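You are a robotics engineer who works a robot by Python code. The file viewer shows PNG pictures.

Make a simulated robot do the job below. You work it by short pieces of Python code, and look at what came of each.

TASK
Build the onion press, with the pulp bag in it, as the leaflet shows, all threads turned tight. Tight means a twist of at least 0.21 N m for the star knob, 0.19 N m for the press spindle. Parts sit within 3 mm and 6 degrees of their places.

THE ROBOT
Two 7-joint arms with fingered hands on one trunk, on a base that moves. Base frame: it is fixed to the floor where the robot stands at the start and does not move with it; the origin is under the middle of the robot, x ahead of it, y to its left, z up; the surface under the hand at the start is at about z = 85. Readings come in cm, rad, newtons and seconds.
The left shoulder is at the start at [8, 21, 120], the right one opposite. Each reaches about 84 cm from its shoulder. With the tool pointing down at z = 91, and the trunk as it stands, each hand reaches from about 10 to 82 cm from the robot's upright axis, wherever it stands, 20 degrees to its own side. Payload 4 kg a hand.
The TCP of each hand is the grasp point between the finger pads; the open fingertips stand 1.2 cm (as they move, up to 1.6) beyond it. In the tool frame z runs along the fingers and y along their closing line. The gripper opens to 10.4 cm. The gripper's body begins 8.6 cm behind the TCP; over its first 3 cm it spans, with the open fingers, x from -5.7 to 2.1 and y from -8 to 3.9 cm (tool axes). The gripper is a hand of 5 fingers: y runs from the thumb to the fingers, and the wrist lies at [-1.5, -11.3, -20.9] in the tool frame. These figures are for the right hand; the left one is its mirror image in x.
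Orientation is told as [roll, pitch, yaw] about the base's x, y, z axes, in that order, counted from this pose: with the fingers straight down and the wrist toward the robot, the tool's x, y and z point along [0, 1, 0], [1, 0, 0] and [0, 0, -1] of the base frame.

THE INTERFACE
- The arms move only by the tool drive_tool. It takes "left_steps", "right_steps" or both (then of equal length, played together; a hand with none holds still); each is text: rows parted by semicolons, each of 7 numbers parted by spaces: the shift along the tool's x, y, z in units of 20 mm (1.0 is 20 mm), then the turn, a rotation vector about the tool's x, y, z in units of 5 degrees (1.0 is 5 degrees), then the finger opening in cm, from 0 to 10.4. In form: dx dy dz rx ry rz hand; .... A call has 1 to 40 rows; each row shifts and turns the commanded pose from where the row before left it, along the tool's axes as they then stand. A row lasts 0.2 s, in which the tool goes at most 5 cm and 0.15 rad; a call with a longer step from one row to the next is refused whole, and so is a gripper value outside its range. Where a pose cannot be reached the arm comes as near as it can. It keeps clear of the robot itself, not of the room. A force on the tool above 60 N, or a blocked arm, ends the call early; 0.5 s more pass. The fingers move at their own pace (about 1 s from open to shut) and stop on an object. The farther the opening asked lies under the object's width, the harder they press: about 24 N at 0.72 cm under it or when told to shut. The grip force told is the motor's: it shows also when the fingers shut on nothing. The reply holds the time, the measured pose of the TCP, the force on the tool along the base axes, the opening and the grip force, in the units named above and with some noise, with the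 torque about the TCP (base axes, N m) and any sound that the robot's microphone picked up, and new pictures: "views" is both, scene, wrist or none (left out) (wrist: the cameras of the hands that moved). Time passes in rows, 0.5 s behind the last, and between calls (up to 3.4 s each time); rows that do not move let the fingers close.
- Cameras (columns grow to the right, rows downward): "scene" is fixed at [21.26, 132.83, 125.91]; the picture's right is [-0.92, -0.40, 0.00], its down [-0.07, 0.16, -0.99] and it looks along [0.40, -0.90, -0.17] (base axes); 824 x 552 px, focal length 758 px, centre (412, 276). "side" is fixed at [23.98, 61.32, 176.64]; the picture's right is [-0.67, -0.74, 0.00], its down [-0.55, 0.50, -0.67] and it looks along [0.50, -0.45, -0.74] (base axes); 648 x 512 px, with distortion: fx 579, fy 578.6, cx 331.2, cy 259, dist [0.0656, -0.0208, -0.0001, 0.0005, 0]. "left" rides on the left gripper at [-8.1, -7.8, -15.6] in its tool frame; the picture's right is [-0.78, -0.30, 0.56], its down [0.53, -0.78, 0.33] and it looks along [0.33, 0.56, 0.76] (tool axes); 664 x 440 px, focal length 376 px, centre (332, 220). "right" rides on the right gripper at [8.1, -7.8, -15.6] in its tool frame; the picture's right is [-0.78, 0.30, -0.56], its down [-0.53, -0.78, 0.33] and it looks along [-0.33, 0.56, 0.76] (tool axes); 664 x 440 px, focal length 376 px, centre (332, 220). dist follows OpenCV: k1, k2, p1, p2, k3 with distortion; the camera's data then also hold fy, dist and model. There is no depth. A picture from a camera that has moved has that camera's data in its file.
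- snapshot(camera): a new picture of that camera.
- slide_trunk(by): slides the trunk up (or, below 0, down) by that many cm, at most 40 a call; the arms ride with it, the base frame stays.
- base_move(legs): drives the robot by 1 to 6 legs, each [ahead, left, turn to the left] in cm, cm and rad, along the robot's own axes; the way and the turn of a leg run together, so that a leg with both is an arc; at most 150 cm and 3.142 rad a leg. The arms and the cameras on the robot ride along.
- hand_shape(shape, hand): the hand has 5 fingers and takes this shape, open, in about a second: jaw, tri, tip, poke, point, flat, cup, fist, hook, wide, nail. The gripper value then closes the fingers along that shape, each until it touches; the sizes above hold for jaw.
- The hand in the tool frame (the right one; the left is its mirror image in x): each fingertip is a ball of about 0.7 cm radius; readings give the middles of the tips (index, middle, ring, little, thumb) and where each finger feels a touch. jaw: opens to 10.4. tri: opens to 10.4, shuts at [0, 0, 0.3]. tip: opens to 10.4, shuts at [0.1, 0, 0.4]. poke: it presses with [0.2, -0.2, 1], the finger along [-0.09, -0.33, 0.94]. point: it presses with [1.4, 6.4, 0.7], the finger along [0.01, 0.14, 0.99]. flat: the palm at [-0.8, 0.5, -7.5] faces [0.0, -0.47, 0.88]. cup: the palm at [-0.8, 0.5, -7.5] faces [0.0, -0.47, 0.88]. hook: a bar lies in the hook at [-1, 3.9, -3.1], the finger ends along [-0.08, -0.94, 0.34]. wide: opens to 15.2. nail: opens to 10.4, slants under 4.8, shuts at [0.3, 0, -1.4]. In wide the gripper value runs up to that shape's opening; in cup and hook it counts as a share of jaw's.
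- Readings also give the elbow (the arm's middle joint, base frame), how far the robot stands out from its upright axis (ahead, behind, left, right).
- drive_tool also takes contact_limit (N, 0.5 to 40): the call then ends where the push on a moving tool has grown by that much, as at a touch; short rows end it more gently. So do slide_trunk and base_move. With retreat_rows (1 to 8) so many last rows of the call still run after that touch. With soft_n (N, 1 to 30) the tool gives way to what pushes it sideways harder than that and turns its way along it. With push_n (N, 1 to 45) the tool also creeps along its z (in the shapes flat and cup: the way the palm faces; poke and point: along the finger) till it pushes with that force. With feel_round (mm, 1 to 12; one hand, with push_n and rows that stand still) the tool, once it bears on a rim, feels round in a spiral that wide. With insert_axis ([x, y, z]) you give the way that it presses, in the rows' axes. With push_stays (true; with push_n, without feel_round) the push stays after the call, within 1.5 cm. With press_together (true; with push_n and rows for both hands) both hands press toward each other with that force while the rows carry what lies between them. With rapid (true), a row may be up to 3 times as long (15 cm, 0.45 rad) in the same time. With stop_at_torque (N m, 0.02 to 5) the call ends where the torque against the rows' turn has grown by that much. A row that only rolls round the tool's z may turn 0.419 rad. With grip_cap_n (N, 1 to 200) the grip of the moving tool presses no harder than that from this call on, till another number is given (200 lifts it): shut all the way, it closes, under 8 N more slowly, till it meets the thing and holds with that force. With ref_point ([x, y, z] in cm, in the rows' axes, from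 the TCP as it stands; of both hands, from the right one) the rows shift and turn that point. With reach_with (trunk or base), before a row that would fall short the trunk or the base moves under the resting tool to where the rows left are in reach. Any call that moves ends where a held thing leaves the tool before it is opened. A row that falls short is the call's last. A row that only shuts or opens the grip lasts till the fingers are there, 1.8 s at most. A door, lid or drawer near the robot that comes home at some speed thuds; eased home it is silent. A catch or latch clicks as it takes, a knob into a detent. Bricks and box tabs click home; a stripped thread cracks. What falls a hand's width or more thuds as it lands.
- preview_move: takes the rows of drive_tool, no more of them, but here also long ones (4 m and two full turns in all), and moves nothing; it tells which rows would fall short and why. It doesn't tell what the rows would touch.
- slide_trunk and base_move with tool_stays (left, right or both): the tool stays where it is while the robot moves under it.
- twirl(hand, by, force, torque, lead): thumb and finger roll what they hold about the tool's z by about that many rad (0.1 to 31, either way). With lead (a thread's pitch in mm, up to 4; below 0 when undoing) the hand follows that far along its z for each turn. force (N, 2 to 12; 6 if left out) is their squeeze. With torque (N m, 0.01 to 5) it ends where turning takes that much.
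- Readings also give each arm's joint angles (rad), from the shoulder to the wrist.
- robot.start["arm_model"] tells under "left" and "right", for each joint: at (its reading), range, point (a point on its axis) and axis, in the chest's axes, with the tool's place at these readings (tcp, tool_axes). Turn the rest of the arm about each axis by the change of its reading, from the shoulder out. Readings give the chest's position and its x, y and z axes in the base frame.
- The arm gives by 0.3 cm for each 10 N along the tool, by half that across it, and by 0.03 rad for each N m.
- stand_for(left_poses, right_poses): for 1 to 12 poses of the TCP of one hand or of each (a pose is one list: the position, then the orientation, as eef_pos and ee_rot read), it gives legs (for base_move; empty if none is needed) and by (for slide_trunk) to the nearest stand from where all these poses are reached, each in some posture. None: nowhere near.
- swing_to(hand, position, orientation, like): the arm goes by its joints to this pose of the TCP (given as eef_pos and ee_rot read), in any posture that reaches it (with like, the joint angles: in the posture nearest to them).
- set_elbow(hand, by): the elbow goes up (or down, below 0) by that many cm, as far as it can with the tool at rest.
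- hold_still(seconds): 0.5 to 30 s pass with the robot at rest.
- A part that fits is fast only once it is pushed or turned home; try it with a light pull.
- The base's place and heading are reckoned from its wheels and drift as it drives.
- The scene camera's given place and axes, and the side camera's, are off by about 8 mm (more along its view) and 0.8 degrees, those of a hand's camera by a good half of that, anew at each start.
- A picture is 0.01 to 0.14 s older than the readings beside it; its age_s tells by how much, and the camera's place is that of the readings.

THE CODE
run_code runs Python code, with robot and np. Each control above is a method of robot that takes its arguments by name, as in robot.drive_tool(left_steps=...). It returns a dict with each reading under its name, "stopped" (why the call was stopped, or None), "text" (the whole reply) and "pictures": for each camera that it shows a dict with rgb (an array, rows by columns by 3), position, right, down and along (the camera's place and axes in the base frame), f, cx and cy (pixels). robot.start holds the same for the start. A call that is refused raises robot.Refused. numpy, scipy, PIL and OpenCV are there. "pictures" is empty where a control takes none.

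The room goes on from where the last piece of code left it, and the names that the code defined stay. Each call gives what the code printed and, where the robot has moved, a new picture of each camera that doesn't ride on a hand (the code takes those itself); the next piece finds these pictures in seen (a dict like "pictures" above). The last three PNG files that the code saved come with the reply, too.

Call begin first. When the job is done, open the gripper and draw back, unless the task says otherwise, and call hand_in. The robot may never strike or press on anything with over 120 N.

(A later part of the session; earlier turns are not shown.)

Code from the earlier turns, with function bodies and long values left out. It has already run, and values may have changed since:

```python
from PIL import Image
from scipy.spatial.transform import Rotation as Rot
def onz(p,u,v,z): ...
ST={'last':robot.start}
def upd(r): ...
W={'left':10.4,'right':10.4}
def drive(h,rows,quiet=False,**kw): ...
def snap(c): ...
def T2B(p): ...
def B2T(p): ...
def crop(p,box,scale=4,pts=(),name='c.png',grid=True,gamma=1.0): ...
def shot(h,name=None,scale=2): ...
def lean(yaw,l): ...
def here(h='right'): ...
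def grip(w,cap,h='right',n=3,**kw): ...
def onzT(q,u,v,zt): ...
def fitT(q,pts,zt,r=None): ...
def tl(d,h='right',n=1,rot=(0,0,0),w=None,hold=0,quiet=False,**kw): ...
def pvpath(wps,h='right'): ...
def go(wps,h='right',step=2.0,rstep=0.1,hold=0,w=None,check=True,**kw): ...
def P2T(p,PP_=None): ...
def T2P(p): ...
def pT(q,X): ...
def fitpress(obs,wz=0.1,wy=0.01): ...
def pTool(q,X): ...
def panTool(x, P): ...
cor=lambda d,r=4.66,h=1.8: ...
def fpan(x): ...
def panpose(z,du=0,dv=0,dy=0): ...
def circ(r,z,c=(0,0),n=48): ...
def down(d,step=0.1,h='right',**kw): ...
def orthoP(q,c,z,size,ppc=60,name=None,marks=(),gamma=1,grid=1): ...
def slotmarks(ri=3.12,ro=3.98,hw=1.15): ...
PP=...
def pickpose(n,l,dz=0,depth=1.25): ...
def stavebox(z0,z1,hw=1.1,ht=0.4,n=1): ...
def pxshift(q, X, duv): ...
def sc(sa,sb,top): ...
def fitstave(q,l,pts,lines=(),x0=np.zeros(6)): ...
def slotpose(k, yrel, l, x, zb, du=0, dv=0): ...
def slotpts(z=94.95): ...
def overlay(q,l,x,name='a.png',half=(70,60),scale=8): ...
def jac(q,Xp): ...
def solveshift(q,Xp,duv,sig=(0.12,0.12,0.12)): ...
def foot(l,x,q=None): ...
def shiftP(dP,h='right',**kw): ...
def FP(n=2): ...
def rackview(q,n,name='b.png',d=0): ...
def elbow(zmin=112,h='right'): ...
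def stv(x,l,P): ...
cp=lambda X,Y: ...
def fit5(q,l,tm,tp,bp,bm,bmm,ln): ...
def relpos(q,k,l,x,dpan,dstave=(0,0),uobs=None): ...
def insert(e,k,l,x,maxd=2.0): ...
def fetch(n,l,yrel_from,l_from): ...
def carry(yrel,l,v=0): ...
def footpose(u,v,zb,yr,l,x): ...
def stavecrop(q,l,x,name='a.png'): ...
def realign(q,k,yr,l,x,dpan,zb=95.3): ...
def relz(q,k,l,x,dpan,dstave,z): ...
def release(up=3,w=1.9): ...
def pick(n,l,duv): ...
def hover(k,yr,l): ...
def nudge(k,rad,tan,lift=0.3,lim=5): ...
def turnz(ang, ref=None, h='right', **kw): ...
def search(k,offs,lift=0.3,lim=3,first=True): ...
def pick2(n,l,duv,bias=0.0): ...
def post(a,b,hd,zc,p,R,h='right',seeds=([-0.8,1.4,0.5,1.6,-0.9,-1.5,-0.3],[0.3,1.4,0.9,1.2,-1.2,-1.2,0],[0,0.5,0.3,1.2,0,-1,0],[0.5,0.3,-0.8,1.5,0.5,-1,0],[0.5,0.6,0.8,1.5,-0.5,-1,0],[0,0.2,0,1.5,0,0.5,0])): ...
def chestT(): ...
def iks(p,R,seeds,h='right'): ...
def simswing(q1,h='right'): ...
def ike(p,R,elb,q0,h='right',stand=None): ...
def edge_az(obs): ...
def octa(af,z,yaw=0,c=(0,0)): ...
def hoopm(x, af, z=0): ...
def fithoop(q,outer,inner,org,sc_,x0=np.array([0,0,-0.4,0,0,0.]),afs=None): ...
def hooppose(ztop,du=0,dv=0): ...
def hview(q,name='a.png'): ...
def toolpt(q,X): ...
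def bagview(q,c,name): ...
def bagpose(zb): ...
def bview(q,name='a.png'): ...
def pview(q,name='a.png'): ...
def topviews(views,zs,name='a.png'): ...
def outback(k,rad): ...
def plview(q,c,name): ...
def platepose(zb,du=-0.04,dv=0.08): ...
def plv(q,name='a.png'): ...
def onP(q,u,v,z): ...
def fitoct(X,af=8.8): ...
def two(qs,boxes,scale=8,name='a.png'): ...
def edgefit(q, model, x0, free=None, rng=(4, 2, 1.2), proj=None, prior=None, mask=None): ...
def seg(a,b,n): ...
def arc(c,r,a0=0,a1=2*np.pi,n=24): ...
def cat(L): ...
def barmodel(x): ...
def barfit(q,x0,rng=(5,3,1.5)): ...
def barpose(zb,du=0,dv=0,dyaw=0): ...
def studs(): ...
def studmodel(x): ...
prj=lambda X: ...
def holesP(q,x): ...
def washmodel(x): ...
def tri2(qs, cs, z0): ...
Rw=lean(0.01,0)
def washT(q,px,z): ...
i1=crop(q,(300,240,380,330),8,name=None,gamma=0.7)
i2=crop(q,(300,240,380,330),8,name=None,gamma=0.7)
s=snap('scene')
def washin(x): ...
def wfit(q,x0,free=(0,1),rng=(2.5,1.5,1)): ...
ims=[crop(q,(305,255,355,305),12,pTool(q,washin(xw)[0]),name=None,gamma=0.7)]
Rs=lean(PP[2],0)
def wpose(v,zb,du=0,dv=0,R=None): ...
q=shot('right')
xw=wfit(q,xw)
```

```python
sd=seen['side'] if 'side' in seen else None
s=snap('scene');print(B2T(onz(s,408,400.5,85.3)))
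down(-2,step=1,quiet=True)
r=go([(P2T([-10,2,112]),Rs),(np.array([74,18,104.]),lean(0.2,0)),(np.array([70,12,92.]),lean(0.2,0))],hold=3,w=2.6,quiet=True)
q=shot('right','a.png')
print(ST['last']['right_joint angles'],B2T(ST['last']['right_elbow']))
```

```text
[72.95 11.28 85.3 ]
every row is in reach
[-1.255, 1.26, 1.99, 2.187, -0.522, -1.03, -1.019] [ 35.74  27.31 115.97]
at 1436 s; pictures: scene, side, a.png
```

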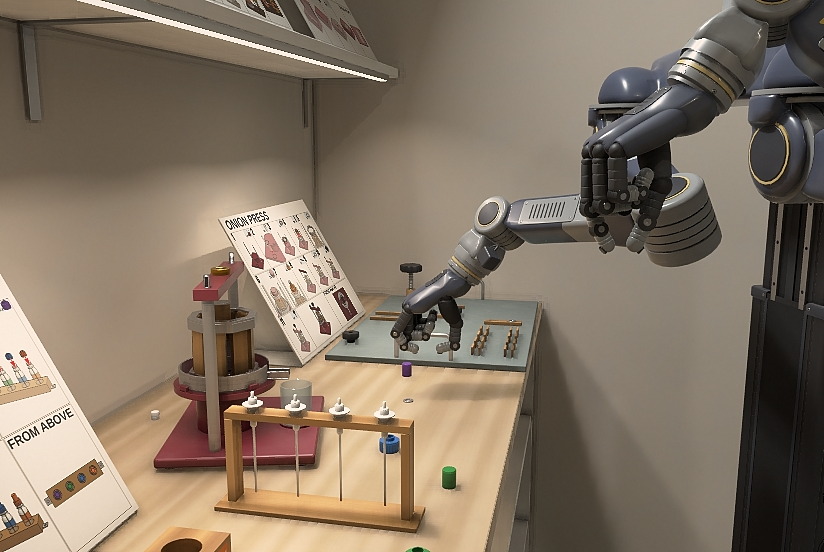

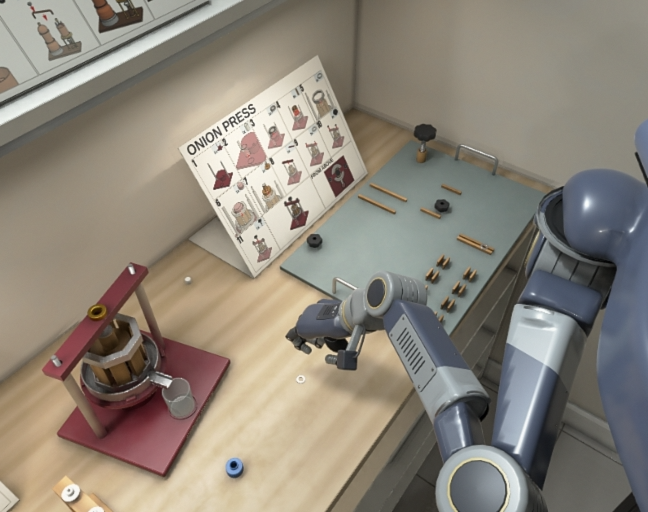

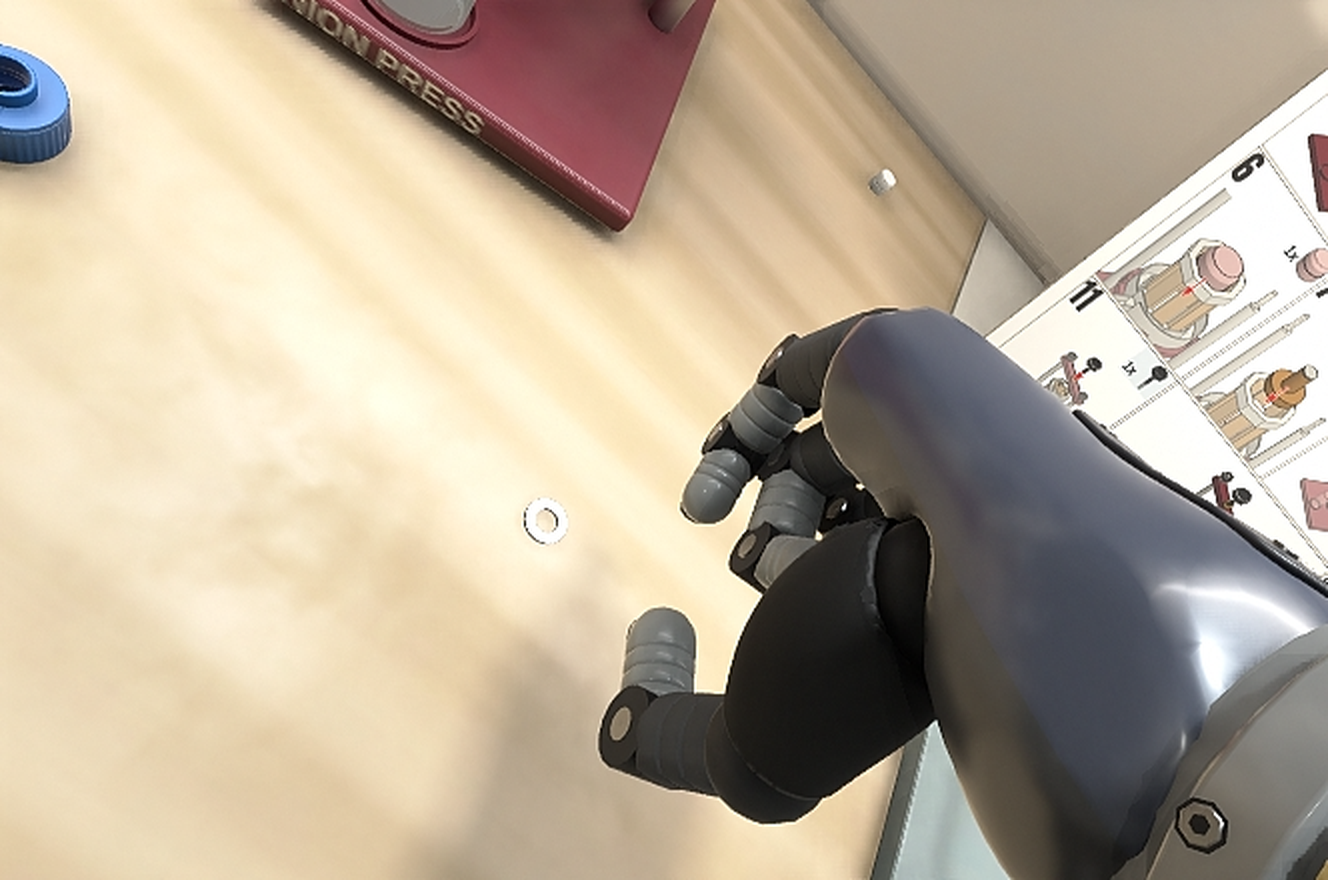

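```python
Rt=lean(0.2,0)
wp=B2T(onz(q,272.8,260.5,85.35));print(wp)
go([(wp+[0,0,0.5]-Rt@[0.3,-0.05,0],Rt)],step=0.8,hold=3,quiet=True)
q=shot('right');_=crop(q,(280,220,400,340),9,name='a.png',gamma=1.2)
print(pT(q,wp))
```

```text
[72.44 14.32 85.35]
every row is in reach
[[322.7  287.06]]
at 1439 s; pictures: scene, side, a.png
```

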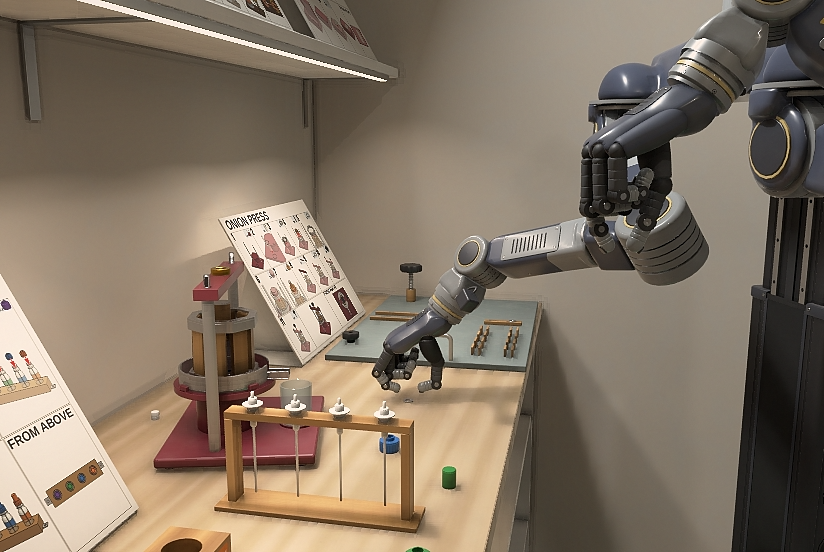

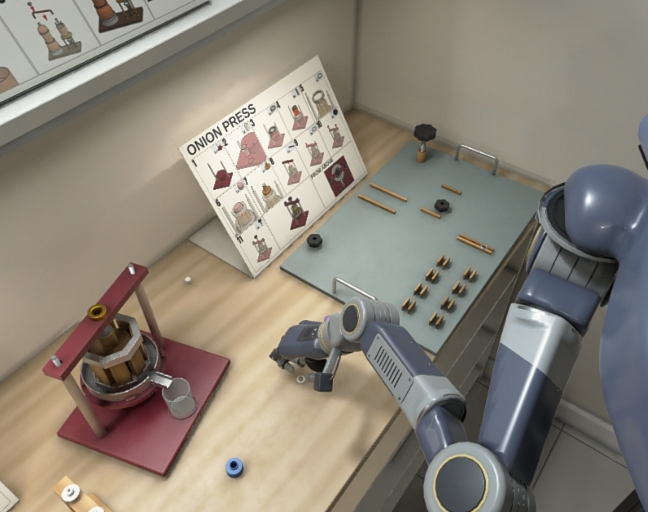

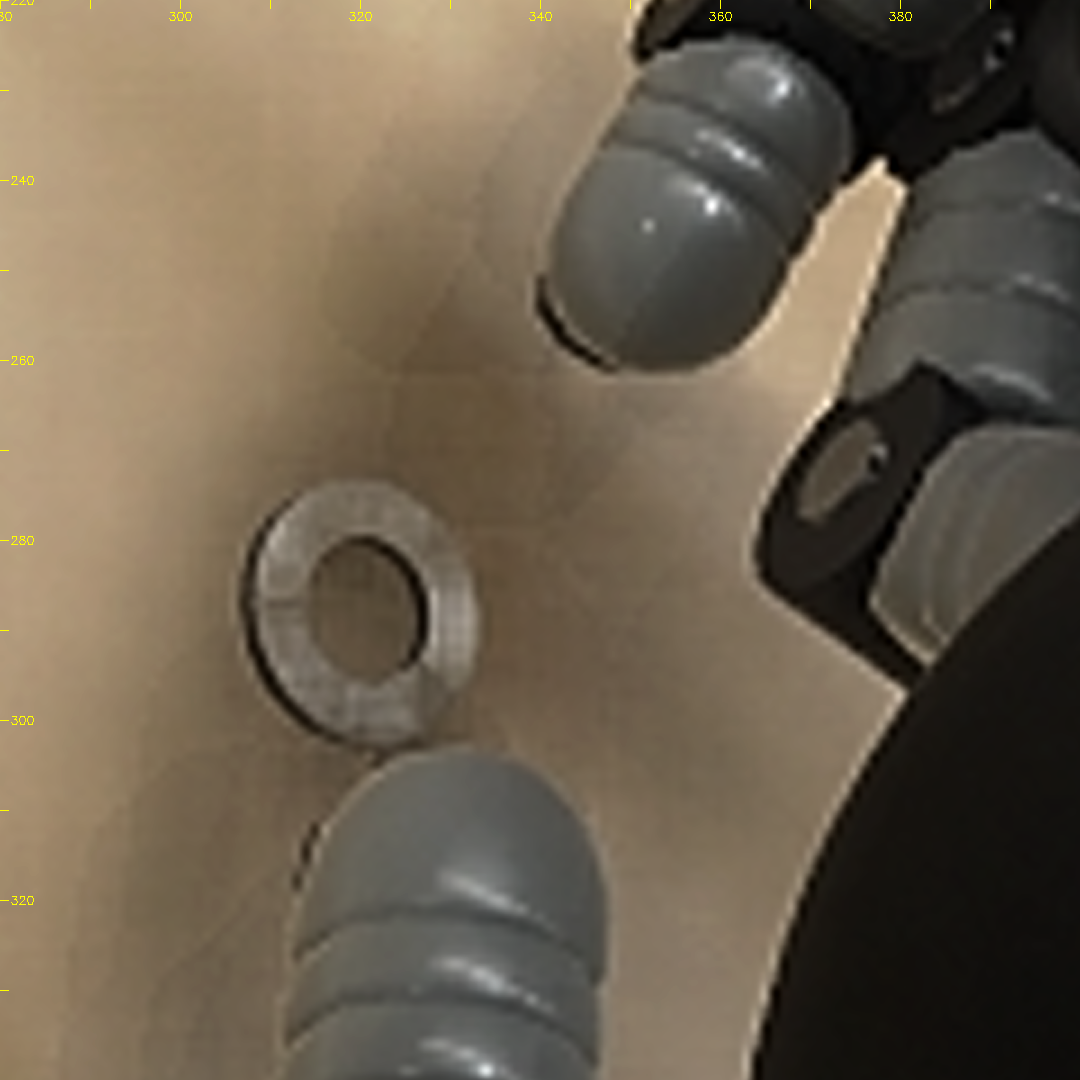

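```python
def st(tag=''):
    L=ST['last'];t=L.get('right_touch');f=L['right_fingertips']
    print(tag,'tips',f[0],f[4],'touch',None if t is None else (t[0],t[4]),'w',L['right_width'],'g',L['right_grip_force'])
def wcrop(q,pts=True): return crop(q,(305,255,355,305),8,pTool(q,washin(xw)[0]) if pts else (),name=None,gamma=0.8)
x,d=washT(q,(320.7,287.7),85.35)
tl([d[0]-0.28,d[1]+0.08,0.5],n=2,hold=2,quiet=True)
r=down(1.2,step=0.08,contact_limit=2.5,quiet=True);st('down')
q=shot('right');ims=[wcrop(q,False)]
r=grip(0,5,n=4,push_n=3,quiet=True);st('shut')
q=shot('right');ims.append(wcrop(q,False))
r=down(-0.5,step=0.5,hold=2,quiet=True);st('lift')
q=shot('right');xw=wfit(q,np.r_[0.35,-0.15,-0.78,0,0,0.81,0.43],rng=(4,2,1));ims.append(wcrop(q))
def shake(n=2,A=0.8):
    rows=([[A,0,0,0,0,0,0]]*2+[[0,-A,0,0,0,0,0]]*2+[[-A,0,0,0,0,0,0]]*2+[[0,A,0,0,0,0,0]]*2)*n
    return drive('right',rows,quiet=True)
for k in range(3):
    r=shake()
    q=shot('right');st('shake%d'%k)
    if r['stopped']: ims.append(wcrop(q,False));break
    xw=wfit(q,xw);ims.append(wcrop(q))
while len(ims)<6: ims.append(ims[-1]*0)
Image.fromarray(np.vstack([np.hstack(ims[:3]),np.hstack(ims[3:6])])).save('a.png')
```

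```text
washer [72.34 14.39 85.35  0.78  0.44] 0.06 42 tool [0.26 0.05 0.57]
right pos [68.22 28.65 84.34] rot [0.001, 0.003, 0.404] F [0.7, 0.1, 2.0] T [0.0, -0.02, 0.0] w 2.53 g 0.1 stop stopped in row 15 (right hand): the force on the tool changed by as much as was asked; the commanded pose now lies on the row's line, as far along as the tool got
   > right_touch: [[0.61, 1.57, -0.7], -, -, -, -]
   > right joints allow a turn about the tool's z of: [0.698, -2.443]
   > stopped in row 15 (right hand): the force on the tool changed by as much as was asked; the commanded pose now lies on the row's line, as far along as the tool got
down tips [0.15, 2.07, -1.43] [0.27, -2.09, -1.54] touch ([0.61, 1.57, -0.7], None) w 2.53 g 0.1
shut tips [0.39, 1.07, -1.4] [0.36, -1.45, -1.5] touch ([0.31, 0.87, -0.79], [0.13, -0.82, -0.8]) w 1.0 g 5.3
lift tips [0.39, 1.07, -1.4] [0.36, -1.45, -1.5] touch ([0.23, 0.6, -0.8], [0.08, -0.9, -0.77]) w 0.95 g 5.5
wash [0.281, -0.143, -0.78, 0.0, 0.0, 0.81, 0.43] 0.16 32
shake0 tips [0.39, 1.07, -1.4] [0.36, -1.45, -1.5] touch ([0.22, 0.54, -0.78], [0.01, -0.93, -0.85]) w 0.95 g 5.2
wash [0.29, -0.135, -0.78, 0.0, 0.0, 0.81, 0.43] 0.19 30
shake1 tips [0.31, 1.07, -1.39] [0.23, -1.47, -1.43] touch ([-0.04, 0.46, -0.8], [0.03, -0.98, -0.62]) w 0.86 g 5.4
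wash [0.279, -0.254, -0.78, 0.0, 0.0, 0.81, 0.43] 0.2 32
shake2 tips [0.31, 1.07, -1.39] [0.23, -1.47, -1.43] touch ([-0.06, 0.45, -0.81], [0.15, -1.01, -0.67]) w 0.86 g 4.2
wash [0.291, -0.266, -0.78, 0.0, 0.0, 0.81, 0.43] 0.24 37
at 1460 s; pictures: scene, side, a.png
```

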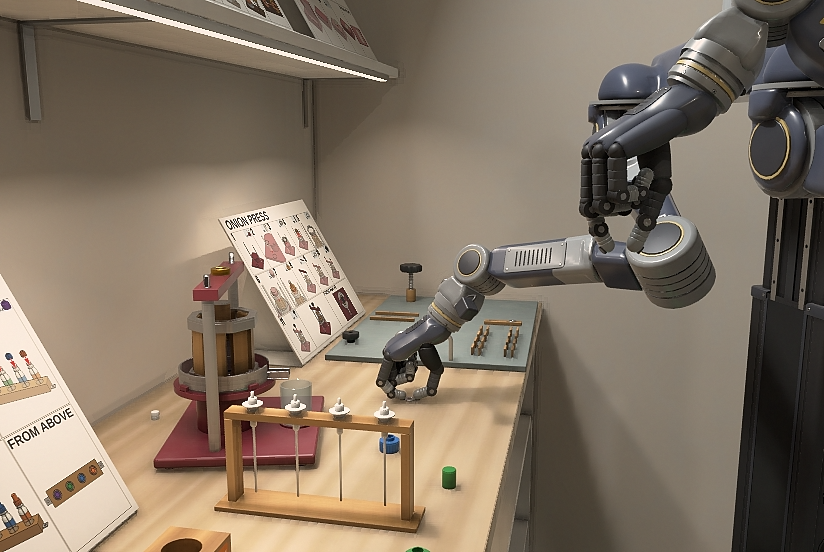

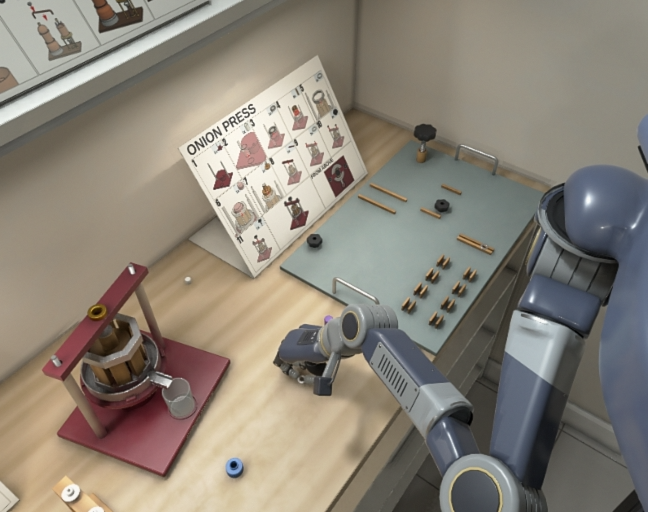

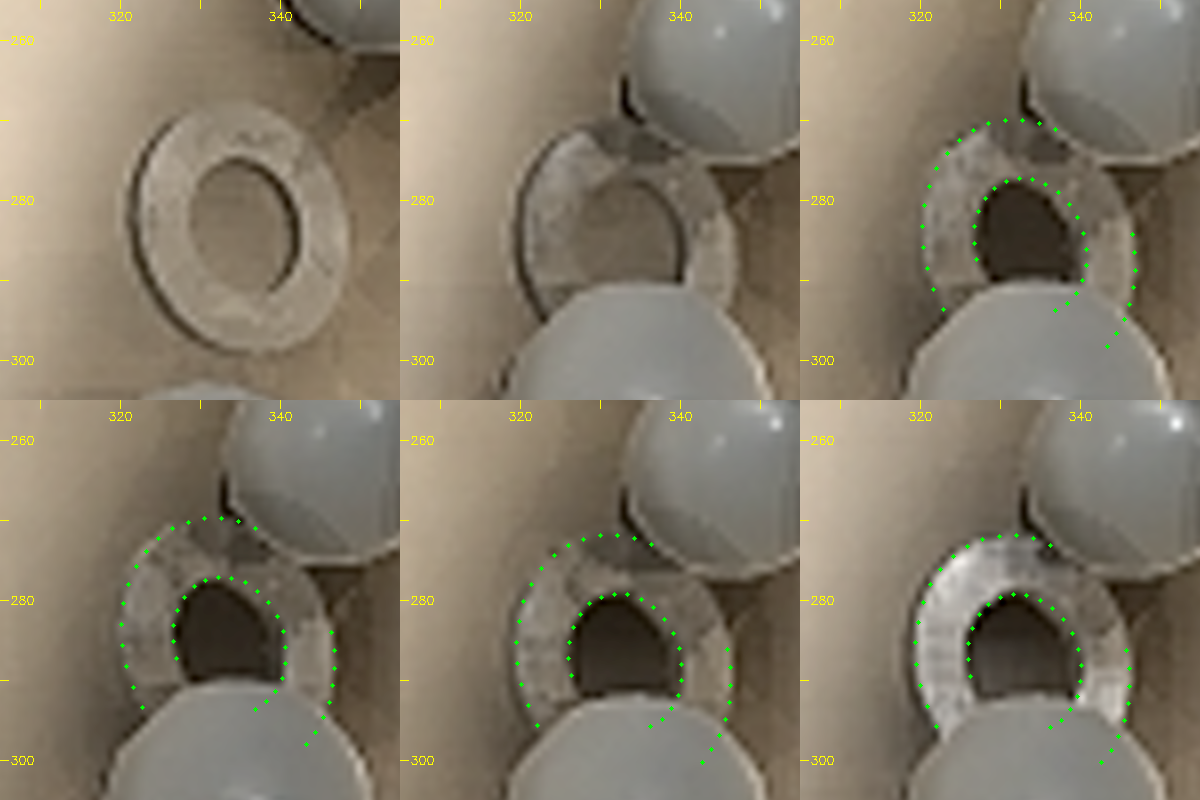

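```python
ims=[]
for k in range(6):
    r=shake()
    q=shot('right');st('shake%d'%k)
    if r['stopped']: ims.append(wcrop(q,False));break
    xw=wfit(q,xw);ims.append(wcrop(q))
while len(ims)<6: ims.append(ims[-1]*0)
Image.fromarray(np.vstack([np.hstack(ims[:3]),np.hstack(ims[3:6])])).save('a.png')
s=snap('scene'); _=crop(s,(370,365,450,415),14,name='c.png',gamma=0.9)
```

```text
shake0 tips [0.47, 1.05, -1.36] [0.23, -1.47, -1.43] touch ([-0.03, 0.47, -0.76], [0.1, -1.03, -0.75]) w 0.82 g 3.1
wash [0.336, -0.268, -0.78, 0.0, 0.0, 0.81, 0.43] 0.22 38
shake1 tips [0.34, 1.12, -1.3] [0.19, -1.42, -1.49] touch ([0.07, 0.65, -0.76], [0.05, -0.89, -0.74]) w 0.84 g 2.8
wash [0.304, -0.192, -0.78, 0.0, 0.0, 0.81, 0.43] 0.15 31
shake2 tips [0.37, 1.06, -1.23] [0.19, -1.42, -1.49] touch ([0.09, 0.55, -0.69], [0.09, -0.93, -0.68]) w 0.84 g 3.0
wash [0.342, -0.212, -0.78, 0.0, 0.0, 0.81, 0.43] 0.16 34
shake3 tips [0.37, 1.06, -1.23] [0.19, -1.42, -1.49] touch ([0.07, 0.6, -0.73], [0.1, -0.92, -0.73]) w 0.84 g 3.5
wash [0.343, -0.219, -0.78, 0.0, 0.0, 0.81, 0.43] 0.24 35
shake4 tips [0.37, 1.06, -1.23] [0.19, -1.42, -1.49] touch ([0.08, 0.6, -0.75], [0.16, -0.81, -0.7]) w 0.83 g 2.8
wash [0.356, -0.218, -0.78, 0.0, 0.0, 0.81, 0.43] 0.16 34
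shake5 tips [0.37, 1.06, -1.23] [0.19, -1.42, -1.49] touch ([0.19, 0.59, -0.77], [0.18, -0.89, -0.71]) w 0.83 g 3.5
wash [0.378, -0.236, -0.78, 0.0, 0.0, 0.81, 0.43] 0.2 36
at 1485 s; pictures: scene, side, a.png, c.png
```

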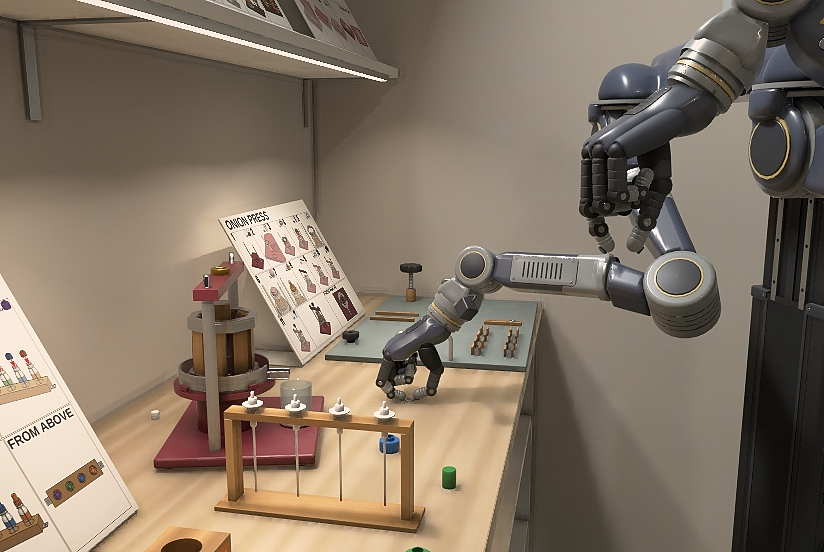

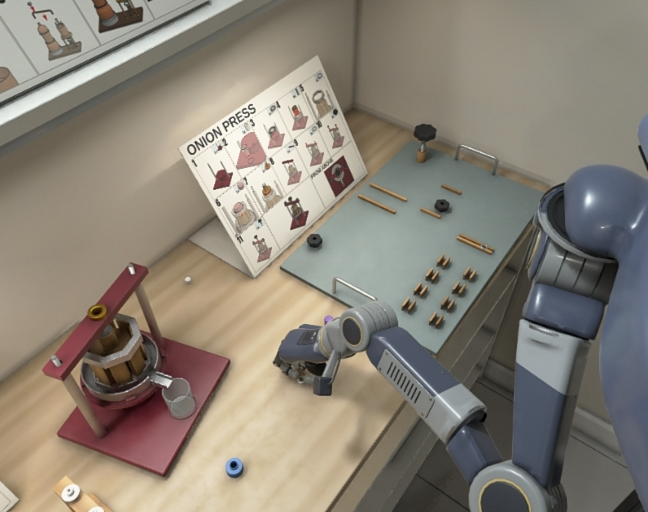

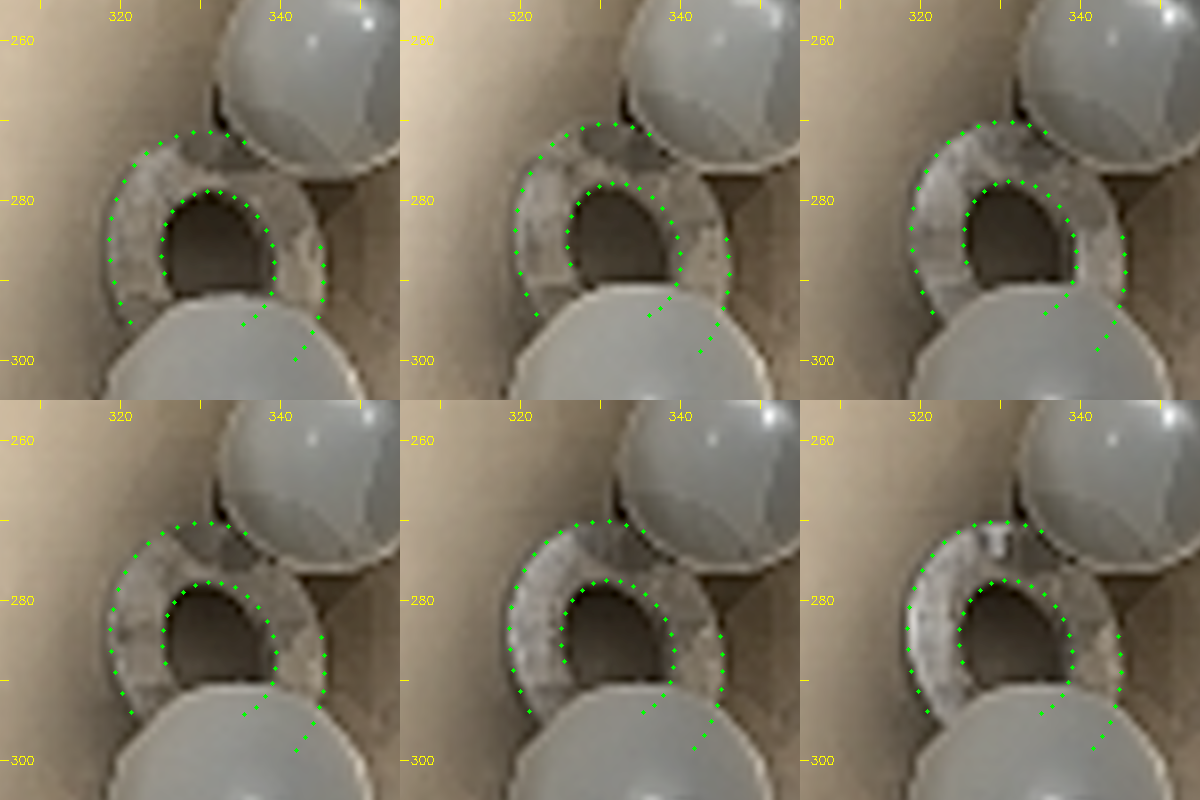

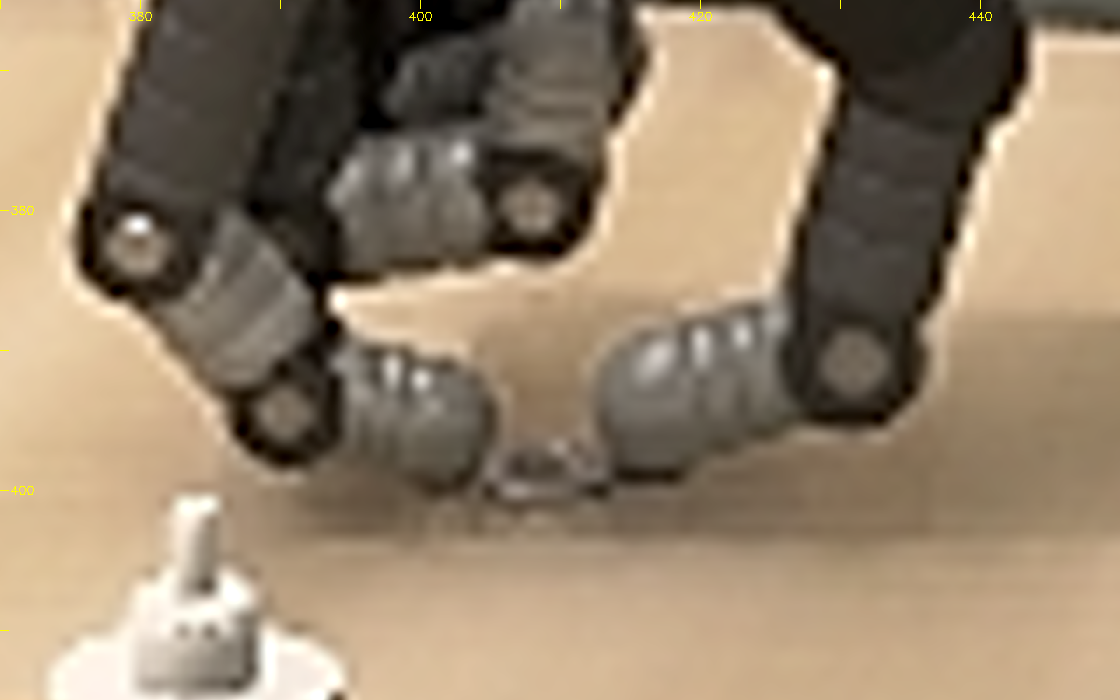

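```python
r=down(0.7,step=0.08,contact_limit=2.0,quiet=True)
r=drive('right',[[0,0,0,0,0,0,w] for w in (1.2,1.6,2.0,2.6,2.6,2.6)],quiet=True)
down(-1.2,step=0.4,hold=1,quiet=True)
elbow(116)
q=shot('right');_=crop(q,(280,220,400,340),9,name='a.png',gamma=1.0)
xw=np.r_[0.28,-0.14,-0.78,0,0,0.81,0.43]
pathL=[(np.array([74,17,90.]),Rs),(np.array([76,24,103.]),Rs),(P2T([-14,8.84,110.3]),Rs),wpose(8.84,110.2,-4,0),wpose(8.84,109.8,0,-1.8)]
pvpath(pathL,'right');print(here()[0])
```

```text
right pos [68.11 28.71 84.37] rot [-0.001, 0.006, 0.404] F [-0.1, 1.4, 1.1] T [0.03, 0.03, 0.0] w 0.87 g 3.0 stop stopped in row 7 (right hand): the force on the tool changed by as much as was asked; the commanded pose now lies on the row's line, as far along as the tool got
   > right_touch: [[0.24, 0.61, -0.77], -, -, -, [0.21, -0.93, -0.69]]
   > right joints allow a turn about the tool's z of: [0.698, -1.745]
   > stopped in row 7 (right hand): the force on the tool changed by as much as was asked; the commanded pose now lies on the row's line, as far along as the tool got
joints [-1.157, 1.223, 2.121, 1.946, -0.415, -0.841, -1.098] elbow [ 38.74  27.37 115.76]
every row is in reach
[72.59 14.09 85.59]
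at 1491 s; pictures: scene, side, a.png
```

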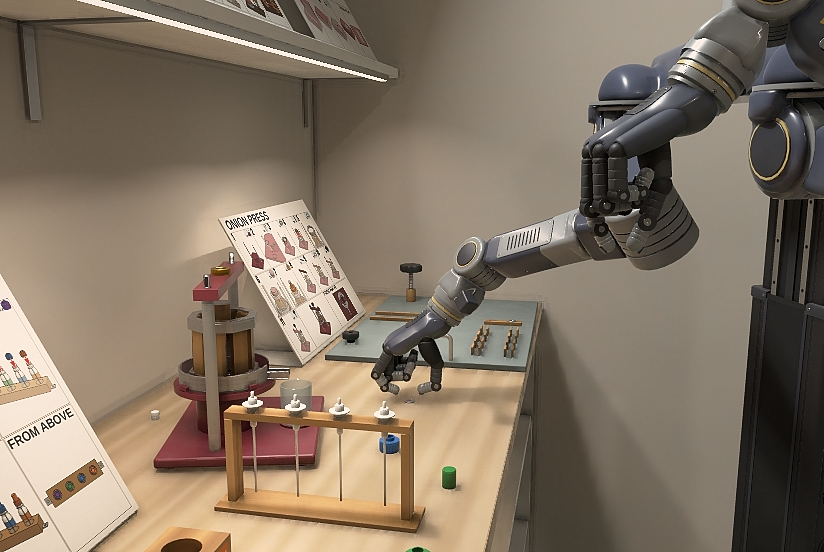

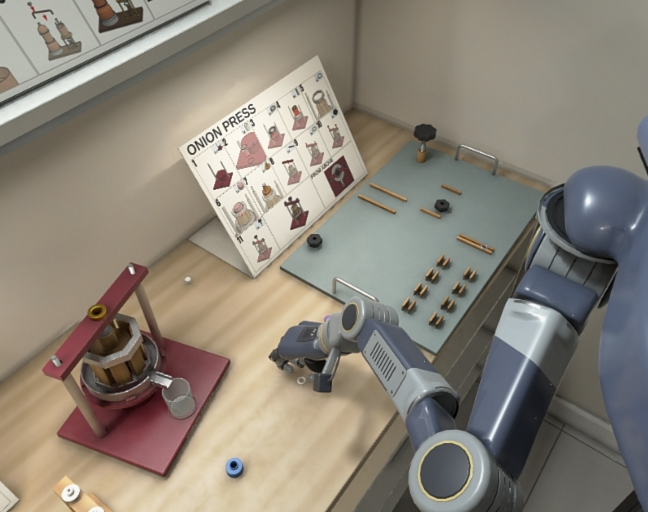

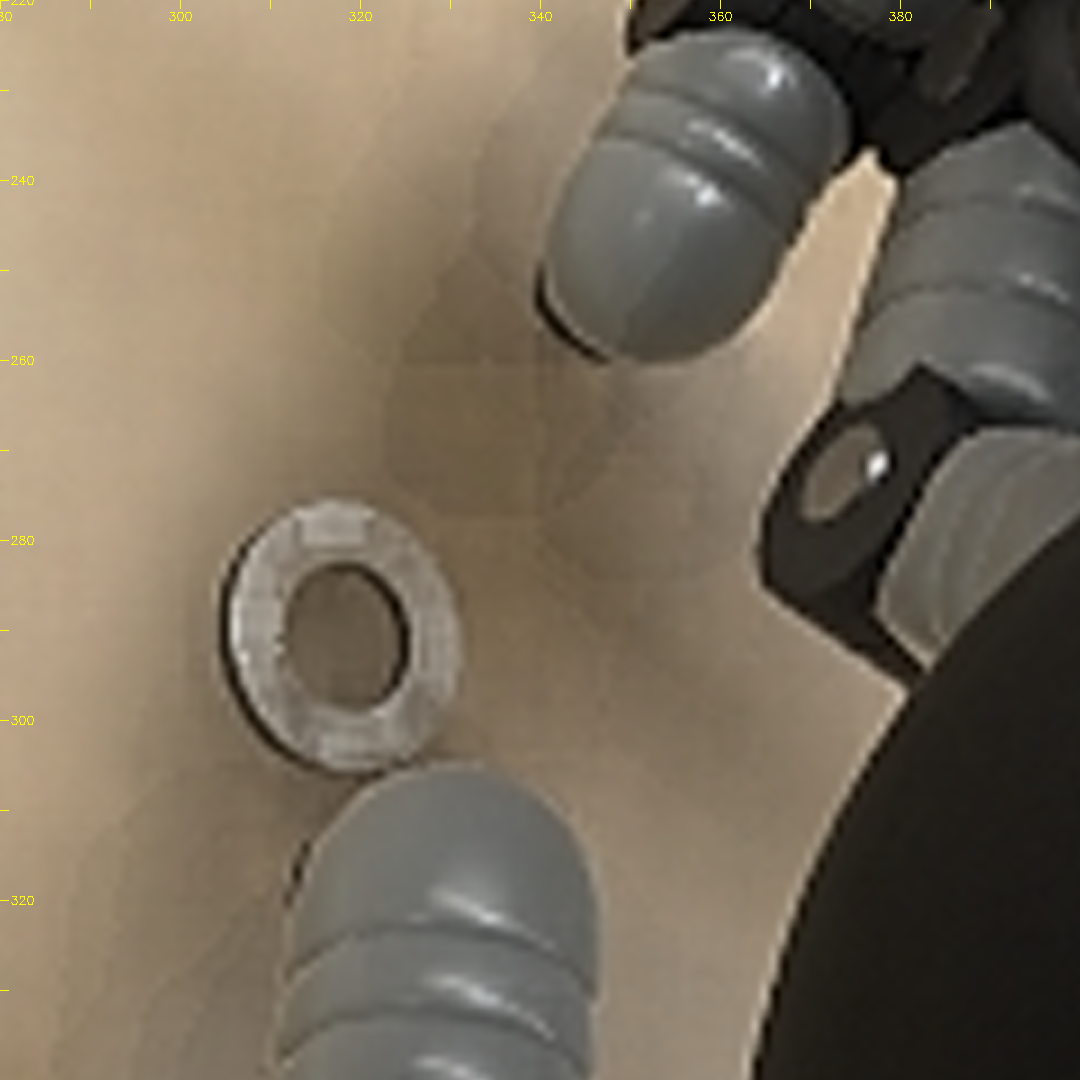

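```python
dgood=onzT(q,335,283.6,-0.84);d=onzT(q,318.3,290.5,0.38);print(dgood,d)
def nailpick(d,zrem):
    tl([d[0]-dgood[0],d[1]-dgood[1],zrem-0.5],n=2,hold=2,quiet=True)
    r=down(1.0,step=0.08,contact_limit=2.5,quiet=True);st('down')
    q=shot('right');ims=[wcrop(q,False)]
    r=grip(0,5,n=4,push_n=3,quiet=True);st('shut')
    r=down(-0.6,step=0.6,hold=1,quiet=True);st('lift')
    q=shot('right');x=wfit(q,np.r_[0.3,-0.15,-0.78,0,0,0.81,0.43],rng=(4,2,1));ims.append(crop(q,(305,255,355,305),8,pTool(q,washin(x)[0]),name=None,gamma=0.8))
    Image.fromarray(np.hstack(ims)).save('b.png');return x,q
xw,q=nailpick(d,1.22)
```

```text
[ 0.29 -0.05 -0.84] [ 0.45 -0.27  0.38]
right pos [67.92 28.75 84.43] rot [0.001, 0.006, 0.404] F [0.3, 0.6, 1.4] T [0.0, -0.02, 0.01] w 2.66 g 0.1 stop stopped in row 10 (right hand): the force on the tool changed by as much as was asked; the commanded pose now lies on the row's line, as far along as the tool got
   > right_touch: [[0.62, 1.62, -0.7], -, -, -, -]
   > right joints allow a turn about the tool's z of: [0.698, -2.443]
   > stopped in row 10 (right hand): the force on the tool changed by as much as was asked; the commanded pose now lies on the row's line, as far along as the tool got
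down tips [0.23, 2.02, -1.49] [0.21, -2.19, -1.57] touch ([0.62, 1.62, -0.7], None) w 2.66 g 0.1
shut tips [0.37, 1.01, -1.32] [0.3, -1.39, -1.42] touch ([0.14, 0.77, -0.66], [0.08, -0.97, -0.7]) w 0.8 g 5.1
lift tips [0.37, 1.01, -1.32] [0.22, -1.54, -1.43] touch ([-0.01, 0.49, -0.7], [0.12, -0.94, -0.67]) w 0.76 g 5.1
wash [0.298, -0.267, -0.78, 0.0, 0.0, 0.81, 0.43] 0.3 35
at 1498 s; pictures: scene, side, b.png
```

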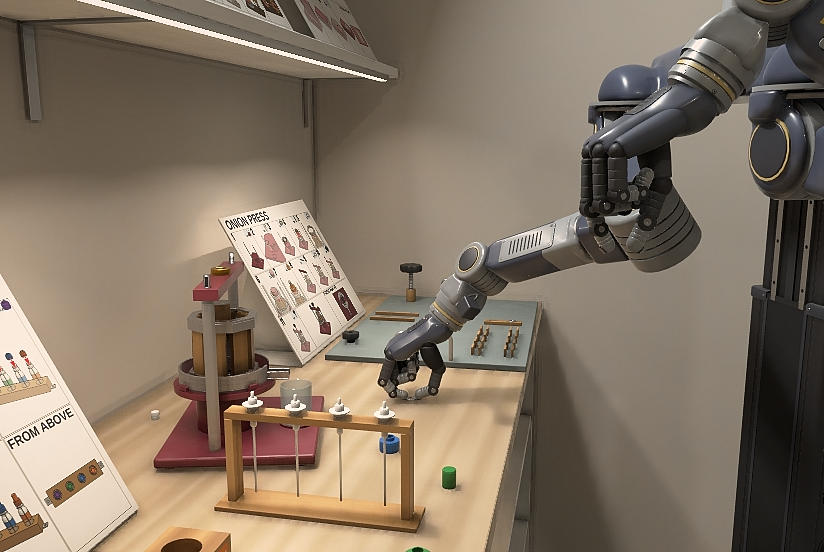

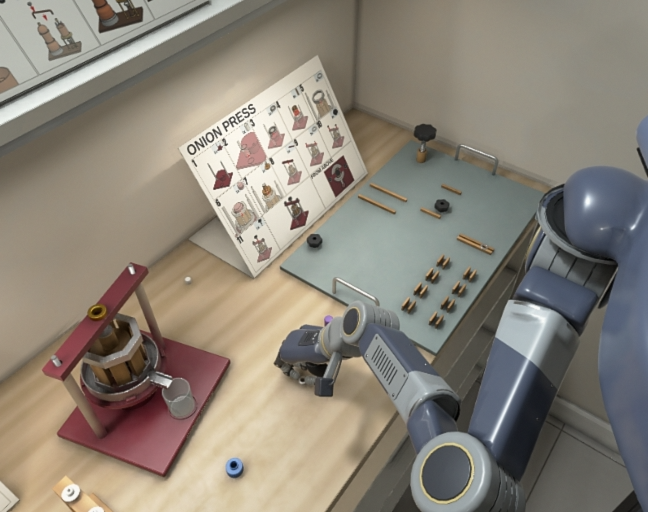

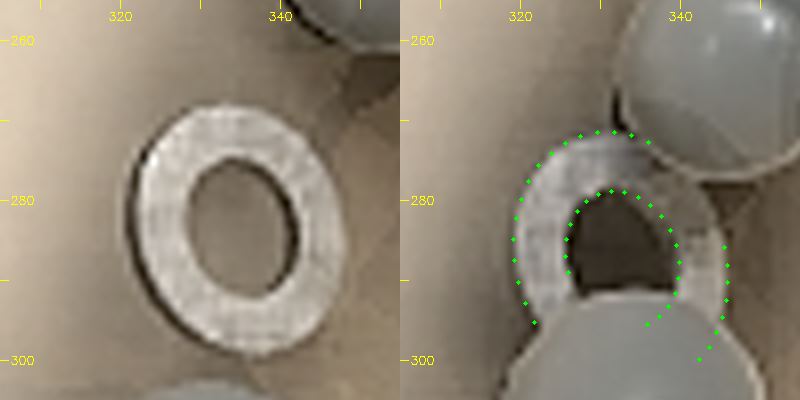

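```python
pathL=[(np.array([74,17,90.]),Rs),(np.array([76,24,103.]),Rs),(P2T([-14,8.84,110.3]),Rs),wpose(8.84,110.2,-4,0),wpose(8.84,109.85,0,-1.8)]
r=go(pathL,step=1.6,rstep=0.05,hold=3,check=False)
q=shot('right');st()
def studfit(q,v,z=109.4,r0=0.31):
    m=lambda x:arc(x[:3],x[3],n=20)
    x,e,n,t=edgefit(q,m,[0,v,z,r0],free=[0,1],proj=lambda X:pT(q,P2T(X)),rng=(3.5,2,1))
    d=q['R'].T@(T2B(P2T(x[:3]))-q['tcp']);print('stud',x,e,n,'tool',d);return x,d
if not r['stopped']:
    xw=wfit(q,xw);xs,ds=studfit(q,8.84)
    _=crop(q,(270,235,370,315),12,np.vstack([pTool(q,washin(xw)[0]),pT(q,P2T(circ(0.31,109.4,xs[:2],12)))]),name='a.png',gamma=0.8)
    s=snap('scene'); _=crop(s,(170,240,250,300),14,name='c.png',gamma=0.8)
```

```text
right pos [69.05 31.72 90.16] rot [0.003, 0.0, 0.484] F [0.0, 0.4, -0.3] T [-0.04, 0.01, 0.0] w 0.01 g 3.7 stop stopped in row 6 (right hand): the held thing left the tool; the commanded pose is now the measured one
   > right joints allow a turn about the tool's z of: [0.349, -2.443]
   > stopped in row 6 (right hand): the held thing left the tool; the commanded pose is now the measured one
 tips [0.43, 0.35, -1.5] [0.31, -0.66, -1.5] touch None w 0.01 g 5.0
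at 1500 s; pictures: scene, side
```

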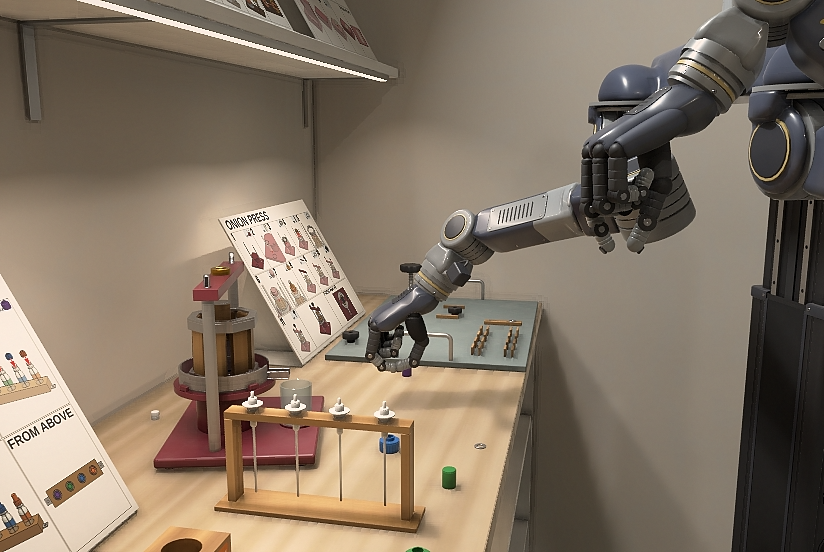

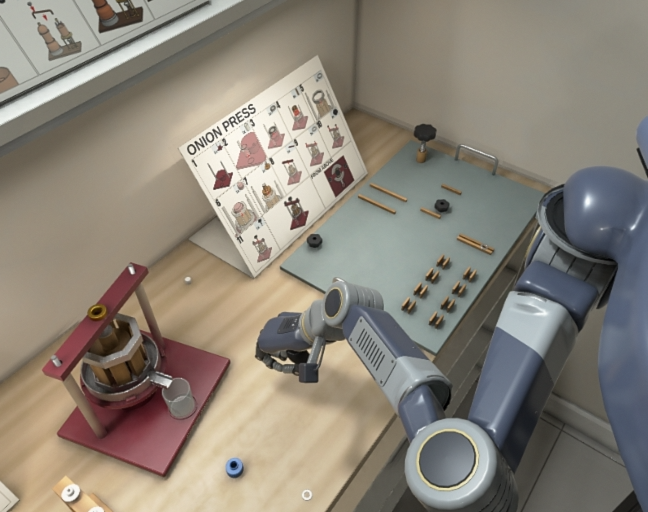

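```python
s=snap('scene');print('washer 1 (scene)',B2T(onz(s,480,446,85.3)))
go([(np.array([72,12,97.]),lean(0,0))],w=2.6,quiet=True)
upd(robot.hand_shape(shape='tip',hand='right'));W['right']=ST['last']['right_width']
Rx=lean(-np.pi/2+0.012,0)
pth=[(np.array([70,-12,98.]),lean(-0.6,0)),(np.array([62,-30,93.]),lean(-1.3,0)),(np.array([60.6,-33.1,89.3]),Rx)]
pvpath(pth+[(np.array([60.6,-33.1,87.3]),Rx)],'right')
r=go(pth,w=2.4,hold=3)
print(ST['last']['right_joint angles'],B2T(ST['last']['right_elbow']));st()
q=shot('right','b.png');_=crop(q,(260,220,380,340),9,name='a.png',gamma=0.9)
```

```text
washer 1 (scene) [59.32 27.56 85.3 ]
every row is in reach
every row is in reach
every row is in reach
right pos [ 66.14 -20.23  89.37] rot [0.005, 0.003, -1.355] F [0.1, -0.4, -0.8] T [-0.03, 0.0, 0.03] w 2.62 g 0.1 stop None
   > right joints allow a turn about the tool's z of: [0.175, -2.793]
[0.253, 1.316, 2.005, 1.897, -0.871, -0.663, -0.483] [ 68.71   4.85 118.68]
 tips [-0.04, 1.81, 0.4] [0.03, -2.03, 0.31] touch None w 2.62 g 0.1
at 1510 s; pictures: scene, side, b.png, a.png
```

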